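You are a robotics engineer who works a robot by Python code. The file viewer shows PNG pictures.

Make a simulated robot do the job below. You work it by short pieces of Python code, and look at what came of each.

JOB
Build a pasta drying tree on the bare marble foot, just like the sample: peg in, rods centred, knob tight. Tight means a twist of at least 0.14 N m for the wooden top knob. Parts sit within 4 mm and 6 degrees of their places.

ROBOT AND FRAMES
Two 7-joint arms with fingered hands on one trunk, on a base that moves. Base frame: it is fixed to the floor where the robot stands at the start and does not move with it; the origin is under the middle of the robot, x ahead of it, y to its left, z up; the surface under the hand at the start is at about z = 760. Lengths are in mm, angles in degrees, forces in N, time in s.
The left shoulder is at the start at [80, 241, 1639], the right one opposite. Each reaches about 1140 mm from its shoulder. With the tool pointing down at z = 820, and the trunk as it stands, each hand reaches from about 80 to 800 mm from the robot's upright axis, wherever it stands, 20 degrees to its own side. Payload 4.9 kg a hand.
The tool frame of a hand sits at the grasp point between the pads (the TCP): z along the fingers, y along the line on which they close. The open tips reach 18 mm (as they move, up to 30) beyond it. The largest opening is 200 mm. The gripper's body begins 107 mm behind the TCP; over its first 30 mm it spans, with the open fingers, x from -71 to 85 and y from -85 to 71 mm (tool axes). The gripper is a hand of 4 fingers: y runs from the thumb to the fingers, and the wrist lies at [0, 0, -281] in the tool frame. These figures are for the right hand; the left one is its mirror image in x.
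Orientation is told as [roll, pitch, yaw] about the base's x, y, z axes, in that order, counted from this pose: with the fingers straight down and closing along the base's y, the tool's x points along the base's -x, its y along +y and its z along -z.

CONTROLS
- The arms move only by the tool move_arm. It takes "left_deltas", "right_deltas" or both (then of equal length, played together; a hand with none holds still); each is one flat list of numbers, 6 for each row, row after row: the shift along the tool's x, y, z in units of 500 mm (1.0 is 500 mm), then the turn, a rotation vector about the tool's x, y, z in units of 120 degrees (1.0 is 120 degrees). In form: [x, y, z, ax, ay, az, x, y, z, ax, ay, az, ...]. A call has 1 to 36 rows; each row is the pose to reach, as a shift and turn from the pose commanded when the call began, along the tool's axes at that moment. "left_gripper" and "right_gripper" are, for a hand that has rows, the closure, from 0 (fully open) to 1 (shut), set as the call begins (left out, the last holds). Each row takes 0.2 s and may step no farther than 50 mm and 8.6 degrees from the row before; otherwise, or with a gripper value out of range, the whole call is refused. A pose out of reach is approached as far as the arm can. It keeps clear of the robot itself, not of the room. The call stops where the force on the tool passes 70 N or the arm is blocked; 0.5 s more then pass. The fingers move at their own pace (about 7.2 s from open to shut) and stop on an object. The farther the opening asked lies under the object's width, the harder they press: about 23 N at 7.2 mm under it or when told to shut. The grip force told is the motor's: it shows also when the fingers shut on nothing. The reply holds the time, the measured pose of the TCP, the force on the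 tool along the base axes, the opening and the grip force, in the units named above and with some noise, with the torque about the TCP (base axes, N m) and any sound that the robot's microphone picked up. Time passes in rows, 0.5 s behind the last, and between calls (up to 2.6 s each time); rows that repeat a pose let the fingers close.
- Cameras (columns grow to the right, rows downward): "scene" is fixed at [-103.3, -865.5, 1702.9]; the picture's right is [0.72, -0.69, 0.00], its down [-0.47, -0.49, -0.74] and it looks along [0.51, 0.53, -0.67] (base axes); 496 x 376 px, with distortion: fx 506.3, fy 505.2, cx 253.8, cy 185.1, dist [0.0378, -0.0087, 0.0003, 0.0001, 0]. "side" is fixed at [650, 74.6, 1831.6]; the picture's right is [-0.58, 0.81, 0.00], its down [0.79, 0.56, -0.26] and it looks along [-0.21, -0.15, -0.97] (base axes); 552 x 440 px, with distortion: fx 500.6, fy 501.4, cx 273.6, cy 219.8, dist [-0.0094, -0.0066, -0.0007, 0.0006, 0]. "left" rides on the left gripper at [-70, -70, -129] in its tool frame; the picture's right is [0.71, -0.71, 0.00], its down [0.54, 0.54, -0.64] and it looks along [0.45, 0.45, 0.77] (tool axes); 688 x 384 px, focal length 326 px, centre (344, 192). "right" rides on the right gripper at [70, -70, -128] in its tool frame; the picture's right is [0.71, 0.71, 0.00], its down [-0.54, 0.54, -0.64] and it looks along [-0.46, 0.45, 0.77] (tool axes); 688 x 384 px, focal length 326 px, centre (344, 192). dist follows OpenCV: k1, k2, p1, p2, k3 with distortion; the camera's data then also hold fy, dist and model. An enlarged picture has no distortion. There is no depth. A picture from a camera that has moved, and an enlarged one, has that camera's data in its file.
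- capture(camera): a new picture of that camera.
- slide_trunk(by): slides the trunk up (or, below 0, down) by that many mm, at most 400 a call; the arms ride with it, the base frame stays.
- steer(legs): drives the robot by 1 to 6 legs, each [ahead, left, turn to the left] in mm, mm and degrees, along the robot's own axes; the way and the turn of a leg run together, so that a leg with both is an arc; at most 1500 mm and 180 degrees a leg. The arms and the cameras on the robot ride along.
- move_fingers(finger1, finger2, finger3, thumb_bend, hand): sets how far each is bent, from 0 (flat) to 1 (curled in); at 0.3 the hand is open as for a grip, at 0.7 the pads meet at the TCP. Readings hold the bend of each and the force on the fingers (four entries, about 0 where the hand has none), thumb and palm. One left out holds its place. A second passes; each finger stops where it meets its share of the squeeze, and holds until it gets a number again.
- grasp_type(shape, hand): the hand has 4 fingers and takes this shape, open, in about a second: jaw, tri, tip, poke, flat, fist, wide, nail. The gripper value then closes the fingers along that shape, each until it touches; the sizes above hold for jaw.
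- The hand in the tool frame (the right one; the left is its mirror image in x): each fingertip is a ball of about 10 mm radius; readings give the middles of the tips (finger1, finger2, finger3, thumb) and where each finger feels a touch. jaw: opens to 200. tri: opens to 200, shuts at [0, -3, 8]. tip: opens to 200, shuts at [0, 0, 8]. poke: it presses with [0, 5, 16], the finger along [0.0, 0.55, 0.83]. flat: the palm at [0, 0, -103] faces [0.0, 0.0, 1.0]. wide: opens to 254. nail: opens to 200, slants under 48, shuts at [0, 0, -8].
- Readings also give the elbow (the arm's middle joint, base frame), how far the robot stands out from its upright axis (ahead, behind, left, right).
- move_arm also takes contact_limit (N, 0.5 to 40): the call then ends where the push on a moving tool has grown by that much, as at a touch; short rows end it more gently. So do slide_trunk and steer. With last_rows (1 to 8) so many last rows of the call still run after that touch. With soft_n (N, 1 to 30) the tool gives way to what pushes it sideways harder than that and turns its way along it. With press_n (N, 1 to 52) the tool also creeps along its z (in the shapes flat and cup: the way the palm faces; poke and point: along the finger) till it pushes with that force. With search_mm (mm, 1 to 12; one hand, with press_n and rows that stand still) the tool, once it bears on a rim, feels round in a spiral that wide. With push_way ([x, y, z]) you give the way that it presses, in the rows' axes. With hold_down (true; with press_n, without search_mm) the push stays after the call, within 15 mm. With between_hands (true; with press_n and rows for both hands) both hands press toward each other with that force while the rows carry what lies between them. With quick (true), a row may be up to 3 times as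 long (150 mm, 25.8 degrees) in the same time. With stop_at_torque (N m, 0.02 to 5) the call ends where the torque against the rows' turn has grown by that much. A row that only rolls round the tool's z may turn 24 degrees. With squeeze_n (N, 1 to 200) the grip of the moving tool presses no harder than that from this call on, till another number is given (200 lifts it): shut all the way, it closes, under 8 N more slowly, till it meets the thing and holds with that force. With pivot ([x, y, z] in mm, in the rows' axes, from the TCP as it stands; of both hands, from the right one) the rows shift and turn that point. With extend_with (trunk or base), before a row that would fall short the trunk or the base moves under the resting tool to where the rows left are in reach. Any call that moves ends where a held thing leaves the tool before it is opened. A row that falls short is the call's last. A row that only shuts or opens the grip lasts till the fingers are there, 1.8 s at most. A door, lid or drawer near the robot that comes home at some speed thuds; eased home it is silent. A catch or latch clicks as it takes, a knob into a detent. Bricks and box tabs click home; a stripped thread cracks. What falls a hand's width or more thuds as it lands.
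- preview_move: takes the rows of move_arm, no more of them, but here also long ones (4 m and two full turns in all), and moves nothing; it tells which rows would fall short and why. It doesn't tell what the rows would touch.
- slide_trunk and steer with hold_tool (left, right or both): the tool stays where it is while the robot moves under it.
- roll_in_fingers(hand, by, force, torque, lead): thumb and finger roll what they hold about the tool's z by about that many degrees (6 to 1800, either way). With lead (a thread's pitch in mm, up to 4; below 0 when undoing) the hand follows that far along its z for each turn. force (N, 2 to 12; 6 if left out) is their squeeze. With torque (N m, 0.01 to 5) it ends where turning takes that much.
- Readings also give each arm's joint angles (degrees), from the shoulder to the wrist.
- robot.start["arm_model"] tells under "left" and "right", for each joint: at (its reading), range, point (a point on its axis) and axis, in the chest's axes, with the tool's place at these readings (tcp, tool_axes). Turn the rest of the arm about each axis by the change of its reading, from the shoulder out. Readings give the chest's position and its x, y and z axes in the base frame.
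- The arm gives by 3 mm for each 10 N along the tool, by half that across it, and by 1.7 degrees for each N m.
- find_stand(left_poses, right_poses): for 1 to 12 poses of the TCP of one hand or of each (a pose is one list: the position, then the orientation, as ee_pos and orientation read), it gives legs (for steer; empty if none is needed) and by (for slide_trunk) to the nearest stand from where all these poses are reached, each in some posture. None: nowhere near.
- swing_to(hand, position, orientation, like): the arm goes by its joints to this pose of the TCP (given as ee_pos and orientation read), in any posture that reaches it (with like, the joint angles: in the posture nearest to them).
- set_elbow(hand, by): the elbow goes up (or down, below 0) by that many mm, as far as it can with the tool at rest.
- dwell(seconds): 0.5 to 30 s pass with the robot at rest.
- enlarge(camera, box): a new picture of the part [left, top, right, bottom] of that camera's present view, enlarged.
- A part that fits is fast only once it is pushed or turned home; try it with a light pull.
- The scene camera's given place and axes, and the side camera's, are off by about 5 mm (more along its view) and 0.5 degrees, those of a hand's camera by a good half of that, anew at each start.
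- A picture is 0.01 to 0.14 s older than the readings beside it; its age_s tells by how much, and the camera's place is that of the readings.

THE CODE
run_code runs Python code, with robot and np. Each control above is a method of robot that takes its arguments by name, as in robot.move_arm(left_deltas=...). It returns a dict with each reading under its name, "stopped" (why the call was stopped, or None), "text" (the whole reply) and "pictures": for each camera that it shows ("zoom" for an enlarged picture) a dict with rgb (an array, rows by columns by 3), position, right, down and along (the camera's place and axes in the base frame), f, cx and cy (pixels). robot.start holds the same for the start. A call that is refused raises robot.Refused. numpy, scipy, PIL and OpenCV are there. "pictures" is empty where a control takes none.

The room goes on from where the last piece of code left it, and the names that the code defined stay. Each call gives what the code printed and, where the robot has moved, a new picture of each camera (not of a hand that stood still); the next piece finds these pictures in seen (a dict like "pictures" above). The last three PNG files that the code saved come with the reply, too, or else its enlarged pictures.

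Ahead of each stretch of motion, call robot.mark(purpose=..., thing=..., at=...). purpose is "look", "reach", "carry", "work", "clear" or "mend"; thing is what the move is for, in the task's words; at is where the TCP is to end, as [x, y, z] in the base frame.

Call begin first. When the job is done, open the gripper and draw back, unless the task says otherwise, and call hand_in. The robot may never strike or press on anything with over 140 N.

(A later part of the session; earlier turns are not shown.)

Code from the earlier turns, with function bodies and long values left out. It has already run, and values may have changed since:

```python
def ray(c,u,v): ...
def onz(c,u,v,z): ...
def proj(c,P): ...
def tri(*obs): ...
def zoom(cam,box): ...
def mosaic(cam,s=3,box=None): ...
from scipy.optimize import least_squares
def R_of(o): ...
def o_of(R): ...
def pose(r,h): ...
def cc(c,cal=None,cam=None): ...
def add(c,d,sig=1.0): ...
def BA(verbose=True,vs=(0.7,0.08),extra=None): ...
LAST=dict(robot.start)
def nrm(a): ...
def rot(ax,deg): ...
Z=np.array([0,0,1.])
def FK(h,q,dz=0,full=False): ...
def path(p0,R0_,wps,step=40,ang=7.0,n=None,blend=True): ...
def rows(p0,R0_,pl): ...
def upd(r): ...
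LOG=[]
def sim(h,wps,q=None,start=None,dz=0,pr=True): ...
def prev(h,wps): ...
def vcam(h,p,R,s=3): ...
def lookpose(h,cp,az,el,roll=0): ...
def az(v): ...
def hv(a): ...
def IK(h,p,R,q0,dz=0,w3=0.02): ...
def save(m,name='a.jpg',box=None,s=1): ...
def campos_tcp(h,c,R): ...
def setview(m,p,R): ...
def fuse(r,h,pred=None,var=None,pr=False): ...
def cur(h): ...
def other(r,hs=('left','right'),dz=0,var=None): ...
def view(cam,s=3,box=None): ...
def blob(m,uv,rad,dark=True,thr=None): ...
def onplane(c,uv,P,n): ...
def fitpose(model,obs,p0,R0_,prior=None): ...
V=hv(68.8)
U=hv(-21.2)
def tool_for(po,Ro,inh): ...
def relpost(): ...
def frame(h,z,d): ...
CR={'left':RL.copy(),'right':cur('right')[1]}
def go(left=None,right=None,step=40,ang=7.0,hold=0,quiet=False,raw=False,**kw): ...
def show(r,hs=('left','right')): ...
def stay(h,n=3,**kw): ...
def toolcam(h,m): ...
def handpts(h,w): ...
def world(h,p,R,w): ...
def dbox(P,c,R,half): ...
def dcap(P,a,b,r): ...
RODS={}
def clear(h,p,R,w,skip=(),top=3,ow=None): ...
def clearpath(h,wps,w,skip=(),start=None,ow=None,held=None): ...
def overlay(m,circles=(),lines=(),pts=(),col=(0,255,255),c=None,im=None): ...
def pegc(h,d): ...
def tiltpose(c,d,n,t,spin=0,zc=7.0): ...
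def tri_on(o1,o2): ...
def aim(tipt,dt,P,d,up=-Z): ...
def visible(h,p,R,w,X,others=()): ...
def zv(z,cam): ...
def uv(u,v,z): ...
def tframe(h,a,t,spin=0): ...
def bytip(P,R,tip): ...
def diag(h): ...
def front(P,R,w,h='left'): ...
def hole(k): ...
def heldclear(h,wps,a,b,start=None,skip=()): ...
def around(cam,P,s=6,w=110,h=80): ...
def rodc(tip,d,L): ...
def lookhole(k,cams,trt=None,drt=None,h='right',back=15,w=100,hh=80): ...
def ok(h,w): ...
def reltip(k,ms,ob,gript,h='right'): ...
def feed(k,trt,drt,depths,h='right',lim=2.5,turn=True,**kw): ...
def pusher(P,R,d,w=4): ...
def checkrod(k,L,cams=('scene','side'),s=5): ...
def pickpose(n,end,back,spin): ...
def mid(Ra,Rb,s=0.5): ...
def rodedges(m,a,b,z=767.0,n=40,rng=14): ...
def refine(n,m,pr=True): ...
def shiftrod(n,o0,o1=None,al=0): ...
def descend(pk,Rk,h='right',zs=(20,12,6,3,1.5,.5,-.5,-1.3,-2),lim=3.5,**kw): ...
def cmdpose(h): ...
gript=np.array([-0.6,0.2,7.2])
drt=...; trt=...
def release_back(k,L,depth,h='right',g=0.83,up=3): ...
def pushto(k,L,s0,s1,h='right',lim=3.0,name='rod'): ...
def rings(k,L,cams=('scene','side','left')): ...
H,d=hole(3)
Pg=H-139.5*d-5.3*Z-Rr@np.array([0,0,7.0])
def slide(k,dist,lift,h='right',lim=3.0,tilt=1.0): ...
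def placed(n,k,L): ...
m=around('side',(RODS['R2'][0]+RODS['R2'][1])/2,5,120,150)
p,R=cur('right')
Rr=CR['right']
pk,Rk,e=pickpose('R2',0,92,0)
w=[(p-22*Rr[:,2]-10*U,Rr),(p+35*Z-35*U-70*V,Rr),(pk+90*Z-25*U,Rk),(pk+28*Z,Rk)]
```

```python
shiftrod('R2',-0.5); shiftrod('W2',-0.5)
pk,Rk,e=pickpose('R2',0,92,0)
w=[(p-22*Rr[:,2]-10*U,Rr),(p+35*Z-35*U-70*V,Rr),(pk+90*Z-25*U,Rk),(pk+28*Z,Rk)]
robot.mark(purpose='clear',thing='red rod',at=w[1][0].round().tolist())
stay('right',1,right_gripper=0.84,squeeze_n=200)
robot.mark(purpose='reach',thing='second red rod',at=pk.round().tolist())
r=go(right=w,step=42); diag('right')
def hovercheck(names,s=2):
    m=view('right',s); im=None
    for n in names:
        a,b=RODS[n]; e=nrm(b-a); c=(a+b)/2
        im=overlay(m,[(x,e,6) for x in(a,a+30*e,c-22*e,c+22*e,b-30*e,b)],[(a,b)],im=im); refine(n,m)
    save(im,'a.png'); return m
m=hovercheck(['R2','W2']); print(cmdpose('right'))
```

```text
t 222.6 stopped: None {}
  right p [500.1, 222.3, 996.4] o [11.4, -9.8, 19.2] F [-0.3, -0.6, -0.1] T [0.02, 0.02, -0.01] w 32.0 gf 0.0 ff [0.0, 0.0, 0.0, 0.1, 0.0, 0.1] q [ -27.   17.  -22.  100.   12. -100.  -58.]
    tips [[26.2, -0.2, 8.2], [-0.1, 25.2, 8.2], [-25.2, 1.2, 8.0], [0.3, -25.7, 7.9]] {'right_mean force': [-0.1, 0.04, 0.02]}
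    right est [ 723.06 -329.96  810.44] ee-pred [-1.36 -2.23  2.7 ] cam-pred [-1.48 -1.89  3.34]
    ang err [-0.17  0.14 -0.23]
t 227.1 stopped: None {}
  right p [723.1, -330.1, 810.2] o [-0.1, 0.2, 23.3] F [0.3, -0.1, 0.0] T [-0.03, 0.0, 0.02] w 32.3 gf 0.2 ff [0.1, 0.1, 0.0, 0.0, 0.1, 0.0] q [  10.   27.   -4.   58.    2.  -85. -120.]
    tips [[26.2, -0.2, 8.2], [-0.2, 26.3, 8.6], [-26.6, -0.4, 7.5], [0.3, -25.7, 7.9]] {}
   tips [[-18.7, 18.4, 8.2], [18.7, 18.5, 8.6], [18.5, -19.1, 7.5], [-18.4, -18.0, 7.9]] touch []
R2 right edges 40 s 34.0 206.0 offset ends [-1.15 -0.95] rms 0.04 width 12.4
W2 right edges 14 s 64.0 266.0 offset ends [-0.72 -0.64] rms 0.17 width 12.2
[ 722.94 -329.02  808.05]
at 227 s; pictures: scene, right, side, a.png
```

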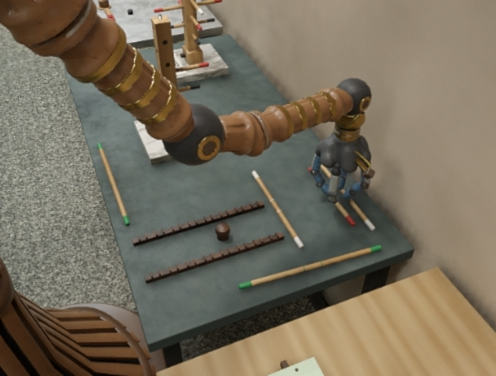

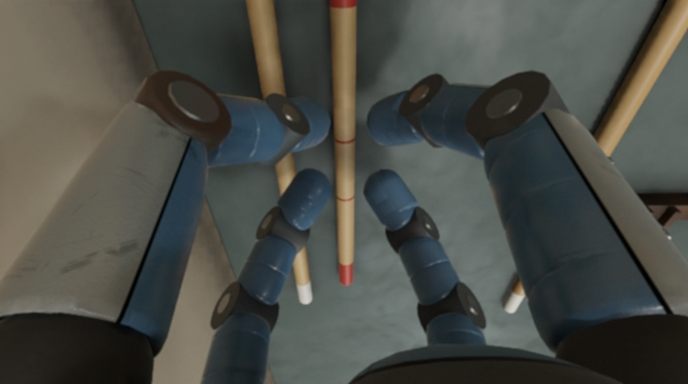

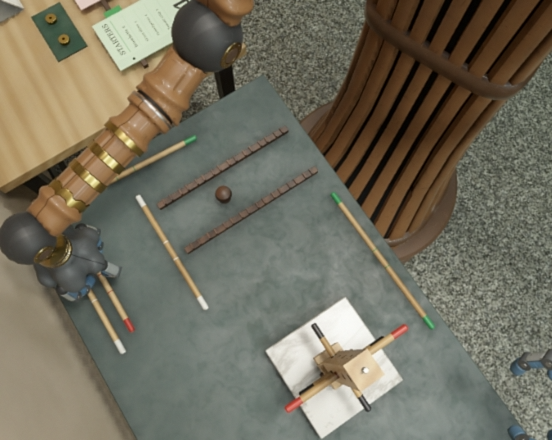

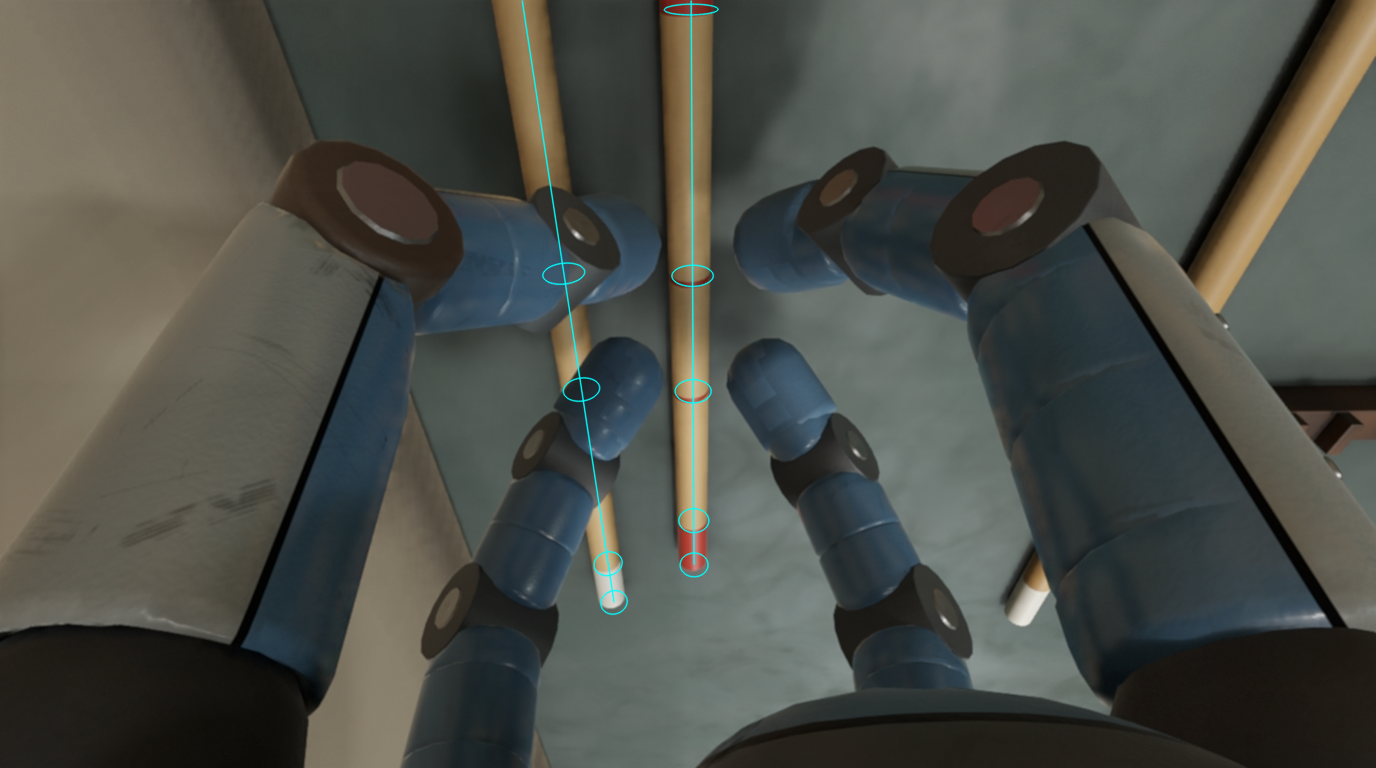

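```python
for px in[(266,2),(316,138),(412,392),(470,552),(540,745)]:
    P_=onz(cc(m),*px,761); print(P_@U,P_@V)
shiftrod('R2',-0.7); shiftrod('W2',-0.7)
pk,Rk,e=pickpose('R2',0,92,0)
def grab(pk,Rk,name,at):
    r=descend(pk,Rk,zs=(20,12,6,3,1.5,.5,-.5,-1.3,-2,-2.8)); diag('right')
    r=stay('right',2,right_gripper=1.0,squeeze_n=9); diag('right')
    t=LOG[-1].get('right_touch',[])
    if len(t)<4 or any(x is None for x in t) or not 14<LAST['right_grip_width']<21: print('CHECK GRIP'); return False
    robot.mark(purpose='carry',thing=name,at=np.round(at).tolist())
    p,R=cur('right')
    r=go(right=[(p+z_*Z,CR['right']) for z_ in (2,4.5,8,13,20,30)],raw=True); diag('right'); return True
H,d=hole(2)
grab(pk,Rk,'second red rod',H-75*d+15*Z)
```

```text
891.6434161154509 -107.25701407983273
891.8714341000441 -76.16230661062029
891.6050257116823 11.181887016267611
892.4037309426631 103.27527411444724
894.1508120974647 307.47332349724917
    right est [ 725.73 -327.5   780.26] ee-pred [0.19 1.23 3.2 ] cam-pred [ 1.26 -0.25  4.14]
    ang err [-0.22  0.01 -0.23]
t 229.6 stopped: stopped in row 8 (right hand): the force on the tool changed by as much as was asked; the commanded pose now lies on the row's line, as far along as the tool got {'stopped in row 8 (right hand)': "the force on the tool changed by as much as was asked; the commanded pose now lies on the row's line, as far along as the tool got"}
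  right p [725.3, -326.9, 779.9] o [-0.2, 0.1, 23.3] F [-0.1, 0.9, 0.7] T [0.01, 0.01, -0.02] w 32.6 gf 0.1 ff [0.0, 0.0, 0.0, 0.0, 0.2, 0.0] q [  10.   28.   -4.   51.    2.  -80. -120.]
    tips [[26.2, -0.2, 8.2], [-0.2, 26.3, 8.6], [-26.6, -0.4, 7.5], [0.3, -25.7, 7.9]] {}
   tips [[-18.7, 18.4, 8.2], [18.7, 18.5, 8.6], [18.5, -19.1, 7.5], [-18.4, -18.0, 7.9]] touch []
t 231.3 stopped: None {}
  right p [726.2, -327.9, 781.2] o [-0.3, 0.2, 23.4] F [-0.6, 0.2, 4.2] T [-0.05, 0.06, -0.02] w 14.2 gf 4.9 ff [3.8, 4.3, 2.9, 0.0, 4.9, 0.1] q [  10.   28.   -4.   52.    2.  -80. -120.]
    tips [[16.1, 1.9, 7.3], [2.0, 14.8, 7.0], [-12.4, -1.0, 6.7], [0.3, -14.0, 7.0]] {'right_mean force': [0.14, -0.17, 1.78], 'right_touch': [[11.9, -2.5, 12.3], [-1.7, 10.4, 12.7], [-9.0, 2.2, 13.3], [3.2, -8.7, 12.1]]}
   tips [[-10.0, 12.7, 7.3], [9.1, 11.9, 7.0], [8.1, -9.5, 6.7], [-10.1, -9.7, 7.0]] touch [[-10.2, 6.6, 12.3], [8.6, 6.2, 12.7], [7.9, -4.8, 13.3], [-8.4, -3.9, 12.1]]
    right est [ 725.82 -327.88  810.44] ee-pred [ 0.06 -0.6  -0.49] cam-pred [-0.25 -0.21 -0.2 ]
    ang err [-0.22  0.06  0.01]
t 232.9 stopped: None {}
  right p [725.9, -328.3, 810.1] o [-0.3, 0.2, 23.4] F [-0.2, -0.6, -1.0] T [-0.03, 0.05, -0.04] w 14.3 gf 8.4 ff [6.4, 7.0, 6.8, 0.1, 7.7, 0.0] q [  10.   27.   -4.   58.    2.  -85. -120.]
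    tips [[15.0, 1.5, 5.9], [2.5, 14.2, 5.2], [-12.4, -1.0, 6.7], [-0.1, -12.1, 6.3]] {'right_touch': [[12.5, -0.8, 14.5], [-1.2, 10.4, 12.2], [-10.7, 1.6, 13.9], [2.2, -8.8, 12.0]]}
   tips [[-9.5, 11.7, 5.9], [8.3, 11.8, 5.2], [8.1, -9.5, 6.7], [-8.5, -8.6, 6.3]] touch [[-9.4, 8.3, 14.5], [8.2, 6.5, 12.2], [8.7, -6.4, 13.9], [-7.8, -4.7, 12.0]]
at 233 s; pictures: scene, right, side
```

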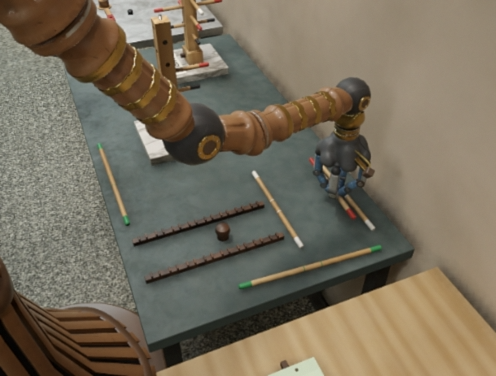

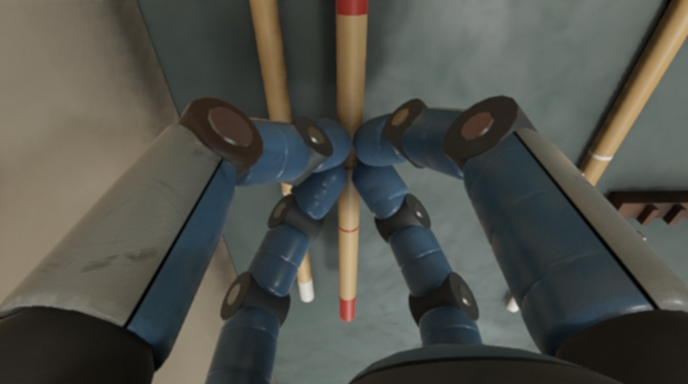

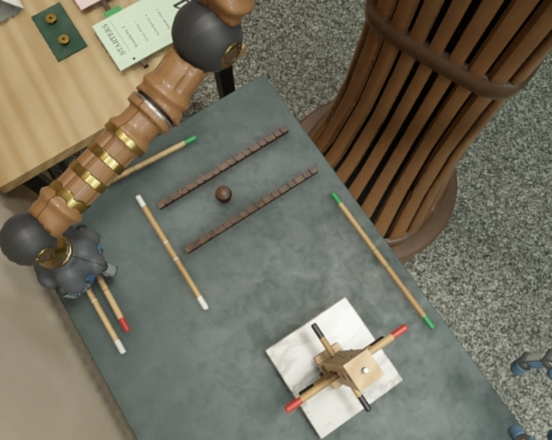

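```python
def tiplook(e,ahead,cams=('right','side','scene'),L=None,w=60):
    global trt,drt,gript
    p,R=cur('right'); gript=np.array([0,0,16.]); drt=R.T@e; trt=gript+ahead*drt; T=p+R@trt
    ms={c:around(c,T-15*e,6,w,w) for c in cams}
    for c,m in ms.items(): print(c,proj(cc(m),T-2.5*e),proj(cc(m),T-30*e))
    save(np.hstack([overlay(m,rodc(T,e,0)) for m in ms.values()]),'a.png'); return ms
def tipfit(ms,ob):
    p,R=cur('right'); G=p+R@gript; L=[(cc(ms[c]),s,np.array(x,float)) for c,fe in ob.items() for s,x in fe.items()]
    f=lambda T:np.concatenate([(proj(cam,T-s*nrm(T-G))-x)*np.linalg.norm(T-cam['position'])/cam['f'] for cam,s,x in L])
    s=least_squares(f,p+R@trt); T=s.x; print('T',T,'len',np.linalg.norm(T-G),'dir',nrm(T-G),'res mm',s.fun.round(1)); return R.T@(T-p),R.T@nrm(T-G)
ms=tiplook(e,148)
```

```text
right [182.85 238.57] [182.85 116.18]
side [201.17 217.52] [162.11 148.38]
scene [172.51 165.83] [200.3  200.96]
at 233 s; pictures: a.png
```

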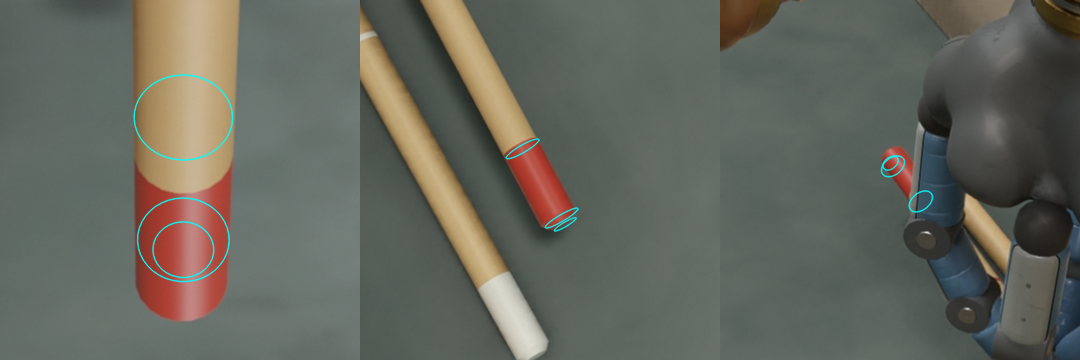

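```python
trt,drt=tipfit(ms,{'right':{2.5:(182,279),30:(183,150)},'side':{2.5:(198,217),30:(160,148)},'scene':{2.5:(175,157)}})
RODS.pop('R2',None)
H,d=hole(2); p,R=cur('right'); Rk=CR['right']
P,Rr=aim(trt,drt,H-10*d,d,up=rot(d,-12)@-Z)
w=[(p+[-40,50,70],mid(Rk,Rr,0.3)),(P-45*d+12*U,Rr),(P-12*d,Rr),(P,Rr)]
clearpath('right',w,16); heldclear('right',w,trt,trt-240*drt); sim('right',w+[(P+80*d,Rr)]); ok('right',w)
for dep in (65,70,75,80): print(dep,clear('right',H+dep*d-Rr@trt,Rr,33))
```

```text
T [ 780.07 -190.06  799.93] len 148.32338908755503 dir [0.37 0.93 0.04] res mm [ 0.1 -0.2 -0.  -0.2 -0.4  0.1 -0.5  0.  -0.8 -0.2]
  clear right [(30.1, 'W2', 'dist'), (34.3, 'wall', 'palm'), (35.7, 'table', 'dist'), (83.3, 'post', 'palm'), (91.0, 'K1', 'dist')]
  held [('post', 4.2), ('table', 26.7), ('K2', 31.9), ('R1', 31.9), ('W2', 34.8)]
  sim right [ 686. -278.  880.] q [   7.   18.   -6.   81.    0.  -96. -115.] err 0.0 elbow [ 257. -258. 1136.]
  sim right [521. -24. 975.] q [ -12.    4.  -21.  112.  -10. -111.  -84.] err 0.0 elbow [ 148. -210. 1106.]
  sim right [521.  11. 975.] q [ -15.    7.  -22.  109.   -9. -111.  -79.] err 0.0 elbow [ 166. -200. 1110.]
  sim right [526.  22. 975.] q [ -16.    8.  -22.  107.   -9. -111.  -78.] err 0.0 elbow [ 175. -196. 1112.]
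  sim right [555.  97. 975.] q [ -22.   17.  -24.   96.   -5. -109.  -70.] err 0.0 elbow [ 232. -161. 1133.]
65 [(9.0, 'post', 'palm'), (30.0, 'stud', 'palm'), (36.4, 'R1', 'prox')]
70 [(4.1, 'post', 'palm'), (25.4, 'stud', 'palm'), (31.8, 'R1', 'prox')]
75 [(-0.5, 'post', 'palm'), (20.8, 'stud', 'palm'), (27.1, 'R1', 'prox')]
80 [(-5.4, 'post', 'palm'), (16.5, 'stud', 'palm'), (22.6, 'R1', 'prox')]
at 233 s; pictures: scene, side
```

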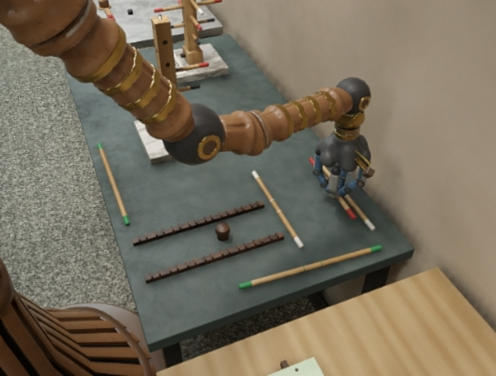

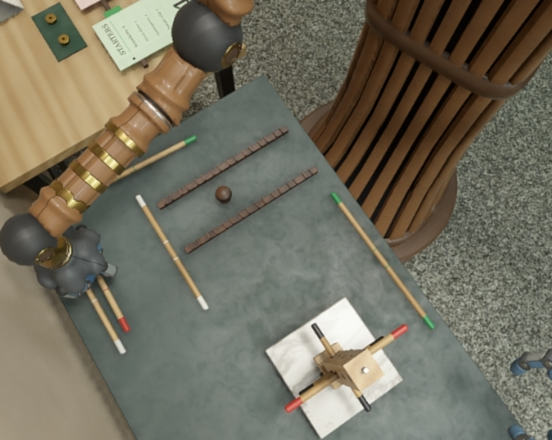

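```python
P,Rr=aim(trt,drt,H-10*d,d,up=rot(d,-15)@-Z)
w=[(p+[-40,50,70],mid(Rk,Rr,0.3)),(P-45*d+12*U,Rr),(P-12*d,Rr),(P,Rr)]
ok('right',w)
r=go(right=w,step=28,ang=6); diag('right')
ms=lookhole(2,('right','side','scene'),trt,drt,w=70,hh=70)
```

```text
right est [522.73  23.38 974.48] ee-pred [-2.27  0.95 -1.02] cam-pred [-3.23  0.44 -0.07]
    ang err [ 0.02  0.04 -0.01]
t 237.2 stopped: None {}
  right p [522.7, 23.7, 974.0] o [-12.3, -8.9, 24.3] F [0.0, -0.2, -0.4] T [-0.01, -0.06, 0.03] w 14.3 gf 9.1 ff [7.3, 7.8, 6.9, 0.1, 8.1, 0.0] q [ -16.    7.  -25.  109.  -12. -109.  -78.]
    tips [[15.0, 1.5, 5.9], [2.5, 14.2, 5.2], [-12.6, -2.1, 5.7], [-0.1, -12.1, 6.3]] {'right_touch': [[12.5, -1.8, 14.9], [-0.3, 10.4, 13.4], [-10.5, 1.6, 13.8], [2.0, -8.7, 12.4]]}
   tips [[-9.5, 11.7, 5.9], [8.3, 11.8, 5.2], [7.4, -10.4, 5.7], [-8.5, -8.6, 6.3]] touch [[-10.1, 7.6, 14.9], [7.6, 7.1, 13.4], [8.6, -6.3, 13.8], [-7.6, -4.7, 12.4]]
right hole [213.1 277.2] last circle [230.9 223.7] cap [230.9  94.8]
side hole [244.3 261.2] last circle [224.6 217.6] cap [168.8 134.4]
scene hole [205.6 195.7] last circle [208.7 211.4] cap [225.9 241.4]
at 237 s; pictures: scene, right, side, a.png
```

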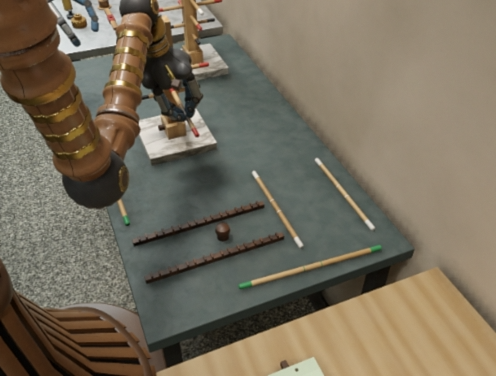

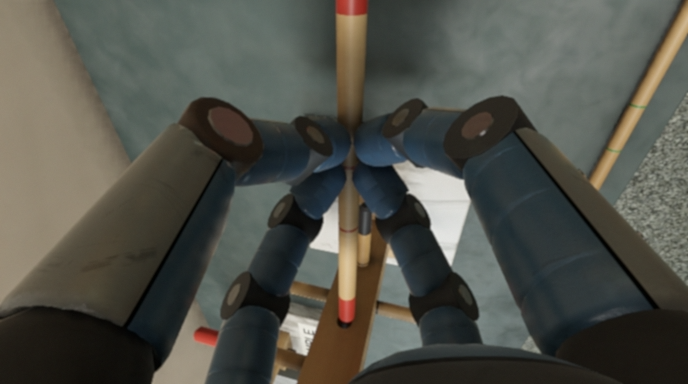

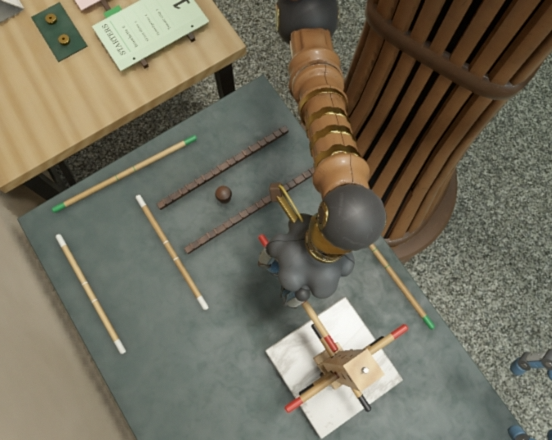

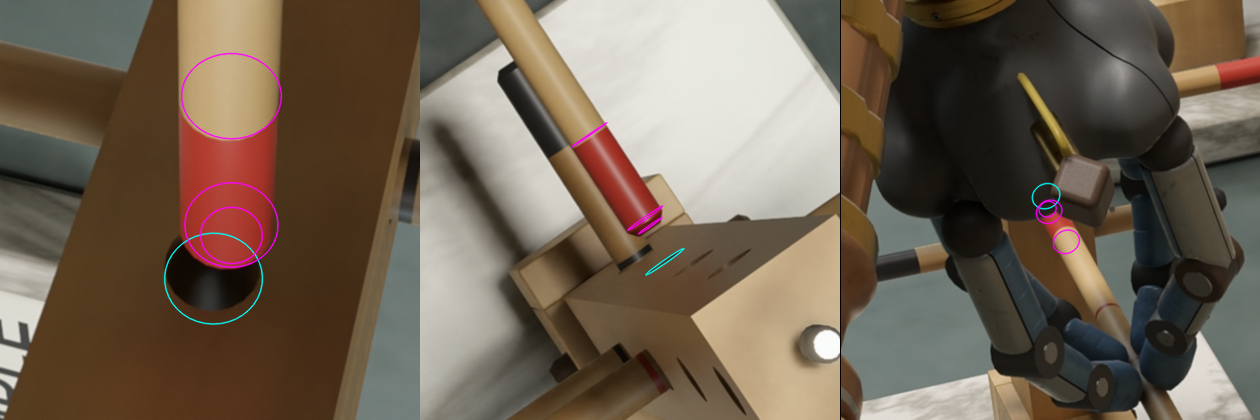

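```python
trt,drt=reltip(2,ms,{'right':((213,277),{2.5:(227.5,225.5),30:(229,97)}),'side':((244,261),{2.5:(224,218),30:(169,135)})},gript)
p,R=cur('right'); print(clear('right',H+66*d-R@trt,R,33))
r=feed(2,trt,drt,[-7,-4,-2,0,2,5]+list(np.arange(10,64,5))+[64,66],turn=False)
```

```text
tip-hole (along,left,up) [-10.07   2.04  -0.21] dir [-0.11  0.13] len 148.5 res [ 0.4  0.2 -0.2 -0.1  0.   0.2 -0.4 -0. ]
[(9.5, 'post', 'palm'), (33.5, 'stud', 'palm'), (34.6, 'R1', 'prox')]
    right est [553.15  93.35 974.94] ee-pred [1.56 0.54 0.38] cam-pred [ 2.2  -1.76 -0.02]
    ang err [-0.03  0.12 -0.  ]
t 241.5 stopped: None {}
  right p [553.7, 94.1, 975.2] o [-12.3, -8.8, 24.3] F [-1.4, 0.8, -1.2] T [-0.01, 0.02, 0.02] w 14.3 gf 8.5 ff [7.0, 8.1, 6.4, 0.0, 8.8, 0.0] q [ -21.   16.  -26.   98.   -8. -108.  -70.]
    tips [[15.0, 1.5, 5.9], [2.5, 14.2, 5.2], [-13.1, -0.5, 6.1], [-0.1, -12.1, 6.3]] {'right_touch': [[12.3, -1.2, 14.9], [-1.0, 11.1, 14.3], [-10.6, 2.1, 13.4], [2.9, -9.2, 11.9]]}
   tips [[-9.5, 11.7, 5.9], [8.3, 11.8, 5.2], [8.9, -9.6, 6.1], [-8.5, -8.6, 6.3]] touch [[-9.5, 7.8, 14.9], [8.6, 7.1, 14.3], [9.0, -6.0, 13.4], [-8.6, -4.5, 11.9]]
tip now [66.15 -1.    0.05] dir [-0.11  0.16]
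at 241 s; pictures: scene, right, side
```

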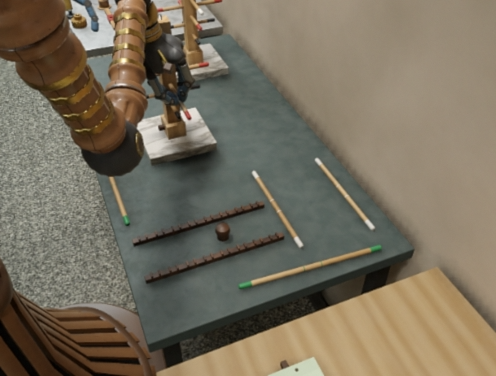

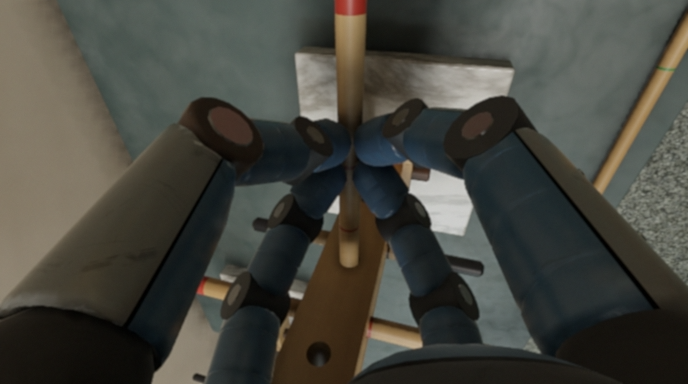

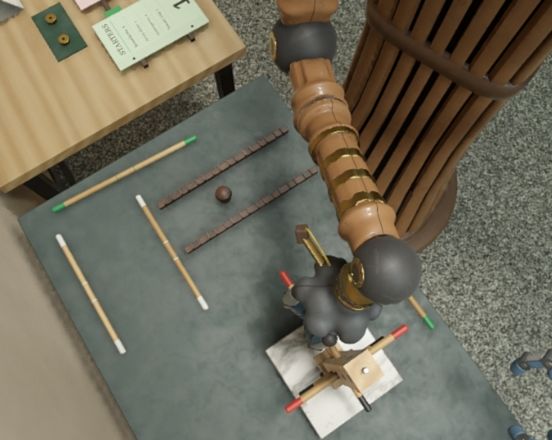

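```python
def regrip_pose(k,s,droop,drt,lean=1.5,h='right'):
    H,d=hole(k); R=CR[h]; dt=nrm(drt*[1,1,0]); up=R[:,2]
    _,R2=aim(np.zeros(3),dt,H,d,up=up); R2=rot(np.cross(Z,d),-lean)@R2
    return H+s*d-droop*Z-R2@np.array([0,0,7.0]),R2
def back_to(k,s,droop,name,g=0.83):
    Pg,Rg=regrip_pose(k,s,droop,drt); H,d=hole(k)
    robot.mark(purpose='reach',thing=name,at=Pg.round().tolist())
    stay('right',1,right_gripper=g,squeeze_n=200); p,_=cur('right')
    return go(right=[(p+(Pg-p)*0.85,Rg),(Pg,Rg)],step=20)
def backcheck(k,L,depth,slope=0.03):
    H,d=hole(k); cs=[(H+s*d+s*slope*Z,d,6) for s in(depth-L+2.5,depth-L+30,depth-L/2-22,depth-L/2+22)]; ln=[(H,H+(depth-L)*(d+slope*Z))]
    m=view('right',2); save(overlay(m,cs,ln),'a.png',s=0.8)
    save(np.hstack([overlay(around(c,H+(depth-L)/2*d,4,130,110),cs) for c in('scene','side')]),'b.png',s=1.3)
r=back_to(2,-153,4.6,'second red rod'); diag('right'); backcheck(2,240,66)
```

```text
t 242.4 stopped: None {}
  right p [553.3, 93.8, 975.5] o [-12.3, -9.0, 24.2] F [0.6, 0.6, -0.2] T [0.01, -0.02, 0.01] w 34.1 gf 0.1 ff [0.1, 0.1, 0.0, 0.1, 0.0, 0.0] q [ -21.   16.  -26.   98.   -8. -108.  -70.]
    tips [[25.7, 0.3, 7.4], [-0.7, 27.3, 7.8], [-26.8, -0.3, 8.2], [-0.2, -27.9, 7.0]] {'right_mean force': [0.1, -0.03, -0.26]}
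    right est [529.17  25.61 961.39] ee-pred [ 1.64 -1.27 -1.14] cam-pred [-0.09 -0.78 -0.32]
    ang err [ 0.38 -0.19 -0.23]
t 243.9 stopped: None {}
  right p [530.4, 24.8, 960.6] o [-9.3, -12.0, 24.3] F [0.2, 0.0, -0.5] T [0.01, 0.0, 0.01] w 34.3 gf 0.0 ff [0.0, 0.0, 0.1, 0.1, 0.0, 0.0] q [ -14.    5.  -24.  109.  -10. -104.  -78.]
    tips [[26.9, 0.0, 8.8], [-0.7, 27.3, 7.8], [-26.8, -0.3, 8.2], [-0.2, -27.9, 7.0]] {}
   tips [[-19.0, 19.0, 8.8], [19.8, 18.8, 7.8], [18.7, -19.2, 8.2], [-19.6, -19.9, 7.0]] touch []
at 244 s; pictures: scene, right, side, a.png, b.png
```

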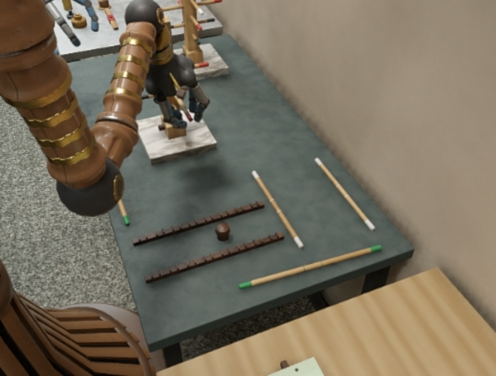

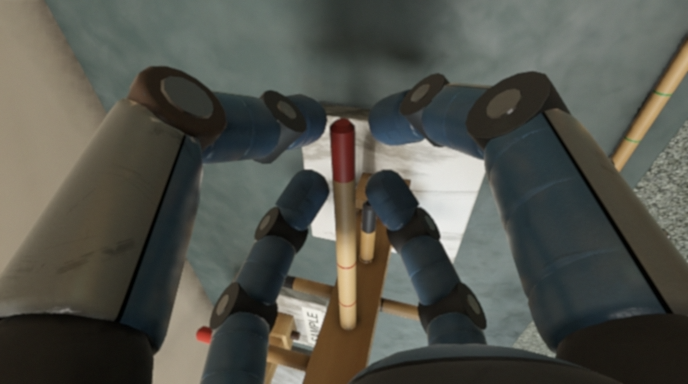

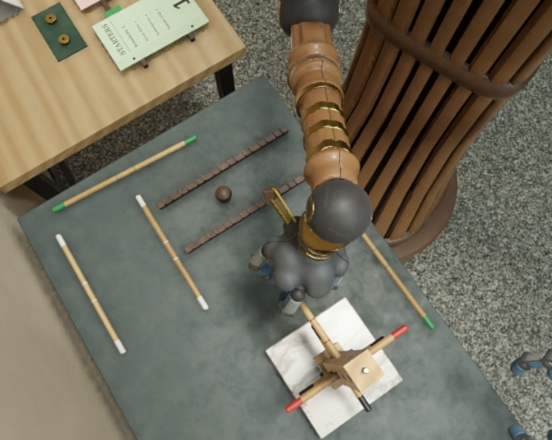

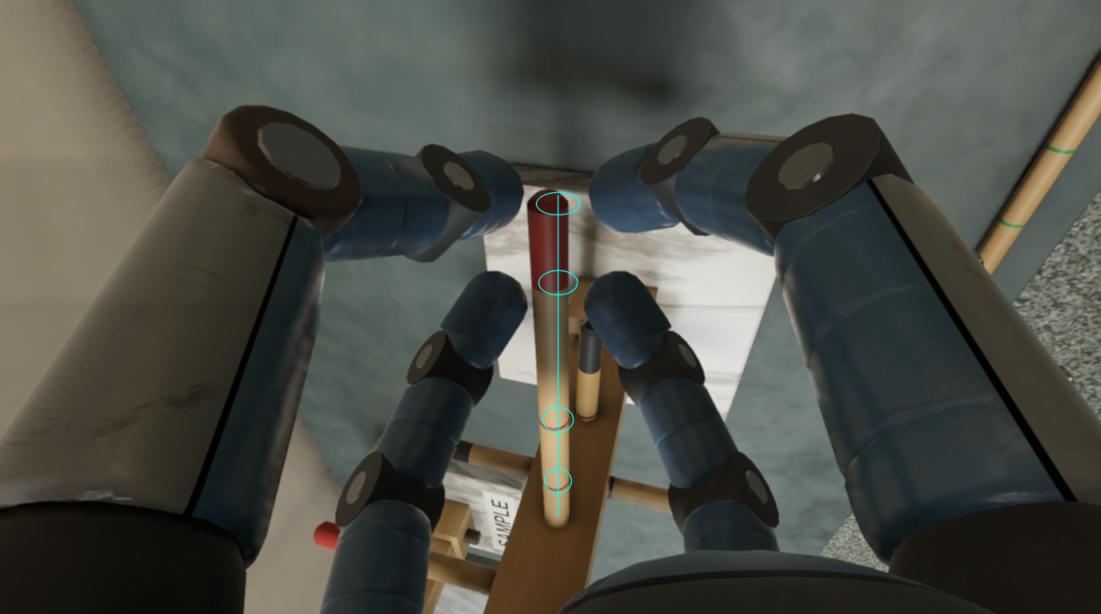

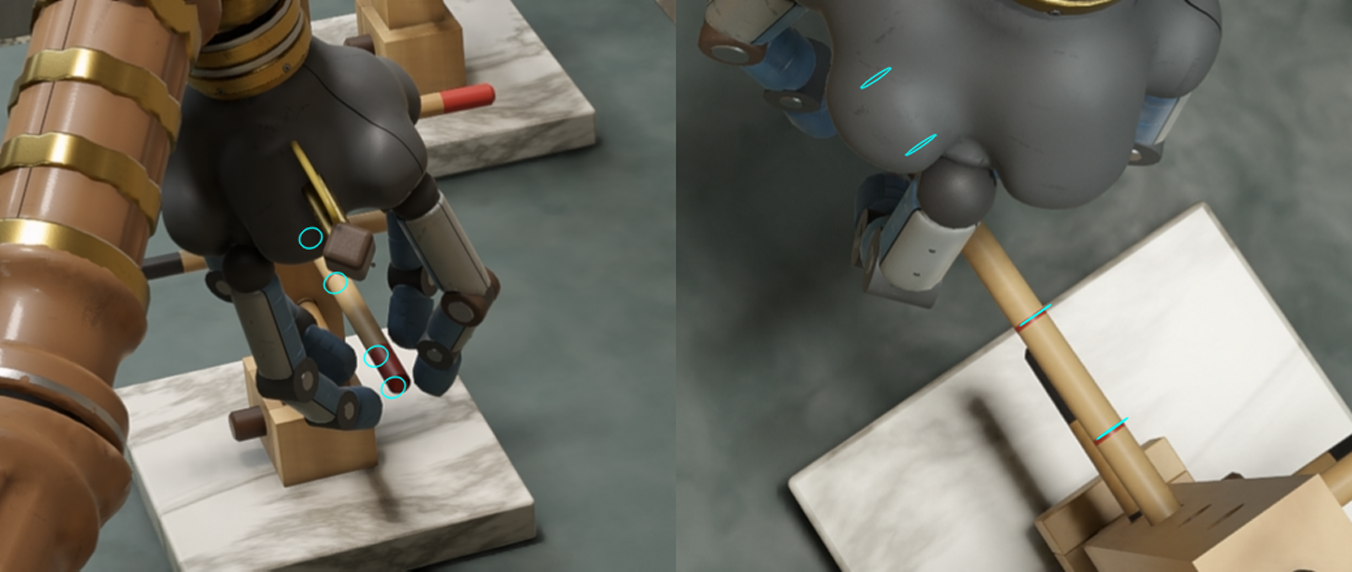

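```python
robot.mark(purpose='work',thing='second red rod',at=(cur('right')[0]+73*d+3*Z).round().tolist())
r=stay('right',2,right_gripper=1.0,squeeze_n=5); diag('right')
t=LOG[-1].get('right_touch',[])
if len(t)==4 and all(x is not None and 2<x[2]<11 for x in t):
    r=slide(2,73.3,3.3)
    ms=checkrod(2,240,('scene','side','left'),4); rings(2,240,('right','side','left'))
```

```text
t 245.4 stopped: None {}
  right p [528.4, 25.9, 961.4] o [-9.6, -11.9, 24.5] F [0.3, 0.4, -0.1] T [0.02, 0.03, 0.02] w 19.1 gf 5.1 ff [4.3, 3.9, 3.5, 0.1, 4.5, 0.0] q [ -15.    5.  -24.  109.  -10. -104.  -78.]
    tips [[17.6, 1.3, 8.2], [1.7, 16.9, 7.3], [-16.8, -1.6, 6.8], [0.3, -19.5, 6.9]] {'right_mean force': [-0.08, -0.05, -0.04], 'right_touch': [[11.6, -3.2, 5.9], [-4.0, 12.1, 6.2], [-12.4, 3.9, 4.7], [4.9, -13.7, 6.9]]}
   tips [[-11.5, 13.4, 8.2], [10.7, 13.2, 7.3], [10.7, -13.0, 6.8], [-14.0, -13.6, 6.9]] touch [[-10.5, 5.9, 5.9], [11.4, 5.7, 6.2], [11.5, -6.0, 4.7], [-13.2, -6.2, 6.9]]
    right est [554.82  93.85 964.73] ee-pred [-1.5   0.81  0.04] cam-pred [-1.25 -1.46  0.35]
    ang err [-0.36 -0.13 -0.03]
t 249.2 stopped: None {}
  right p [553.9, 94.7, 964.7] o [-10.6, -11.0, 24.7] F [-0.1, -0.2, -0.4] T [0.0, 0.01, 0.0] w 19.2 gf 4.6 ff [5.1, 4.9, 4.8, 0.1, 4.9, 0.1] q [ -20.   14.  -26.   99.   -8. -105.  -71.]
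    tips [[17.6, 1.3, 8.2], [0.5, 17.5, 6.9], [-16.6, -0.6, 8.6], [0.3, -19.5, 6.9]] {'right_touch': [[12.5, -4.0, 6.7], [-3.7, 11.6, 5.9], [-11.1, 4.3, 6.2], [5.4, -13.3, 6.0]]}
   tips [[-11.5, 13.4, 8.2], [12.0, 12.7, 6.9], [11.3, -12.2, 8.6], [-14.0, -13.6, 6.9]] touch [[-11.7, 6.0, 6.7], [10.8, 5.6, 5.9], [10.9, -4.8, 6.2], [-13.2, -5.6, 6.0]]
moved 73.05819082337561
at 249 s; pictures: scene, right, side, a.png, b.png
```

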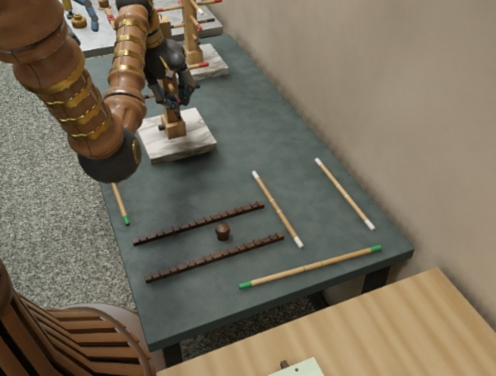

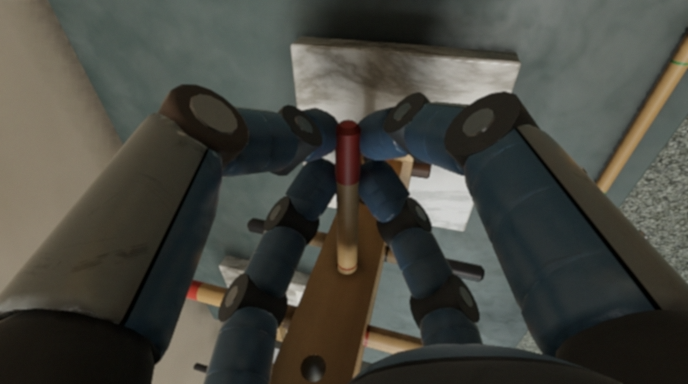

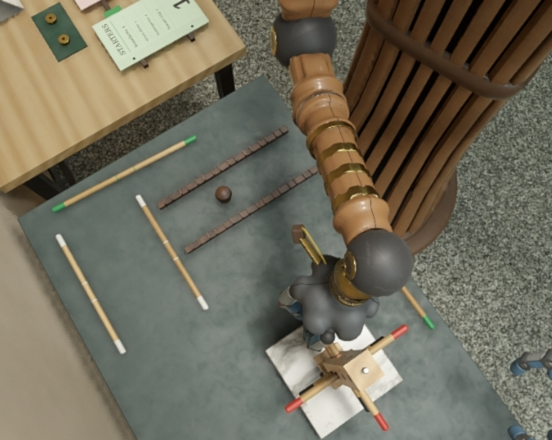

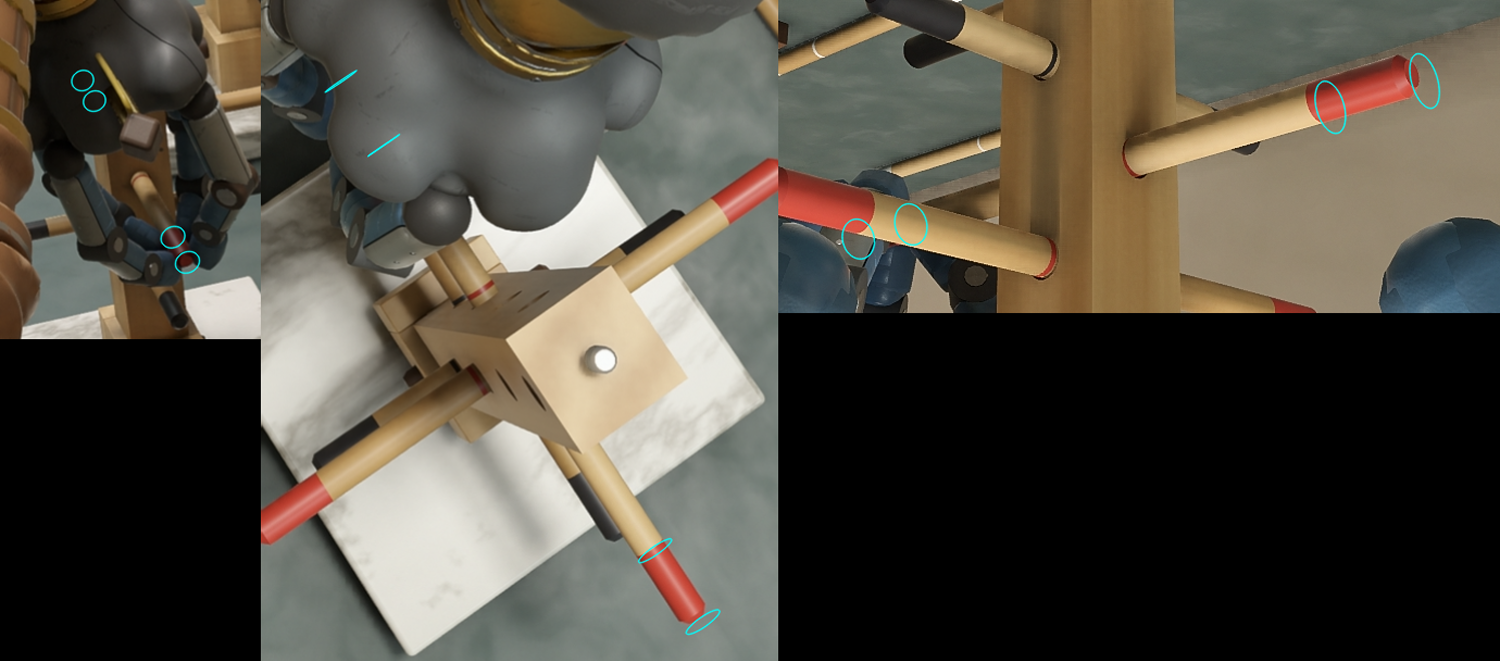

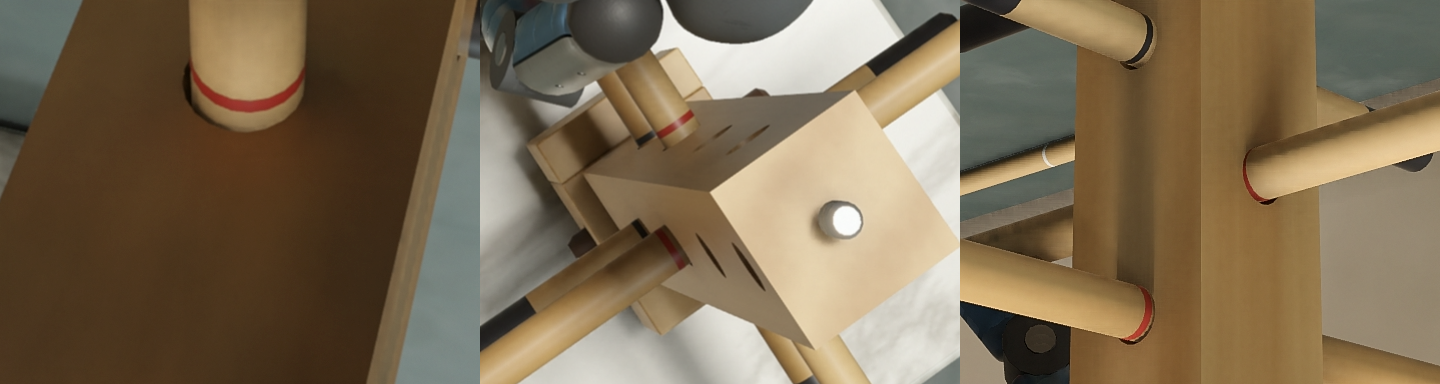

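```python
p,R=cur('right')
r=go(right=[(p+2.0*d+0.7*U,CR['right'])],raw=True,contact_limit=3)
rings(2,240,('right','side','left'))
m=view('scene',5,[370,220,470,300]); save(m,'a.png',s=2); mw=m
```

```text
right est [556.16  95.42 964.81] ee-pred [-0.3   0.74  0.17] cam-pred [ 0.14 -1.42  0.35]
    ang err [-0.18 -0.05 -0.  ]
t 249.7 stopped: None {}
  right p [555.9, 96.2, 964.9] o [-10.5, -11.0, 24.7] F [-0.2, 0.6, -0.3] T [-0.01, -0.03, 0.0] w 19.2 gf 4.5 ff [5.0, 4.9, 4.8, 0.0, 5.1, 0.1] q [ -20.   14.  -26.   99.   -8. -105.  -71.]
    tips [[17.6, 1.3, 8.2], [0.5, 17.5, 6.9], [-16.6, -0.6, 8.6], [0.3, -19.5, 6.9]] {'right_touch': [[11.7, -3.7, 6.4], [-4.0, 12.8, 6.3], [-12.2, 3.8, 5.6], [4.0, -13.0, 5.5]]}
at 250 s; pictures: scene, side, b.png, a.png
```

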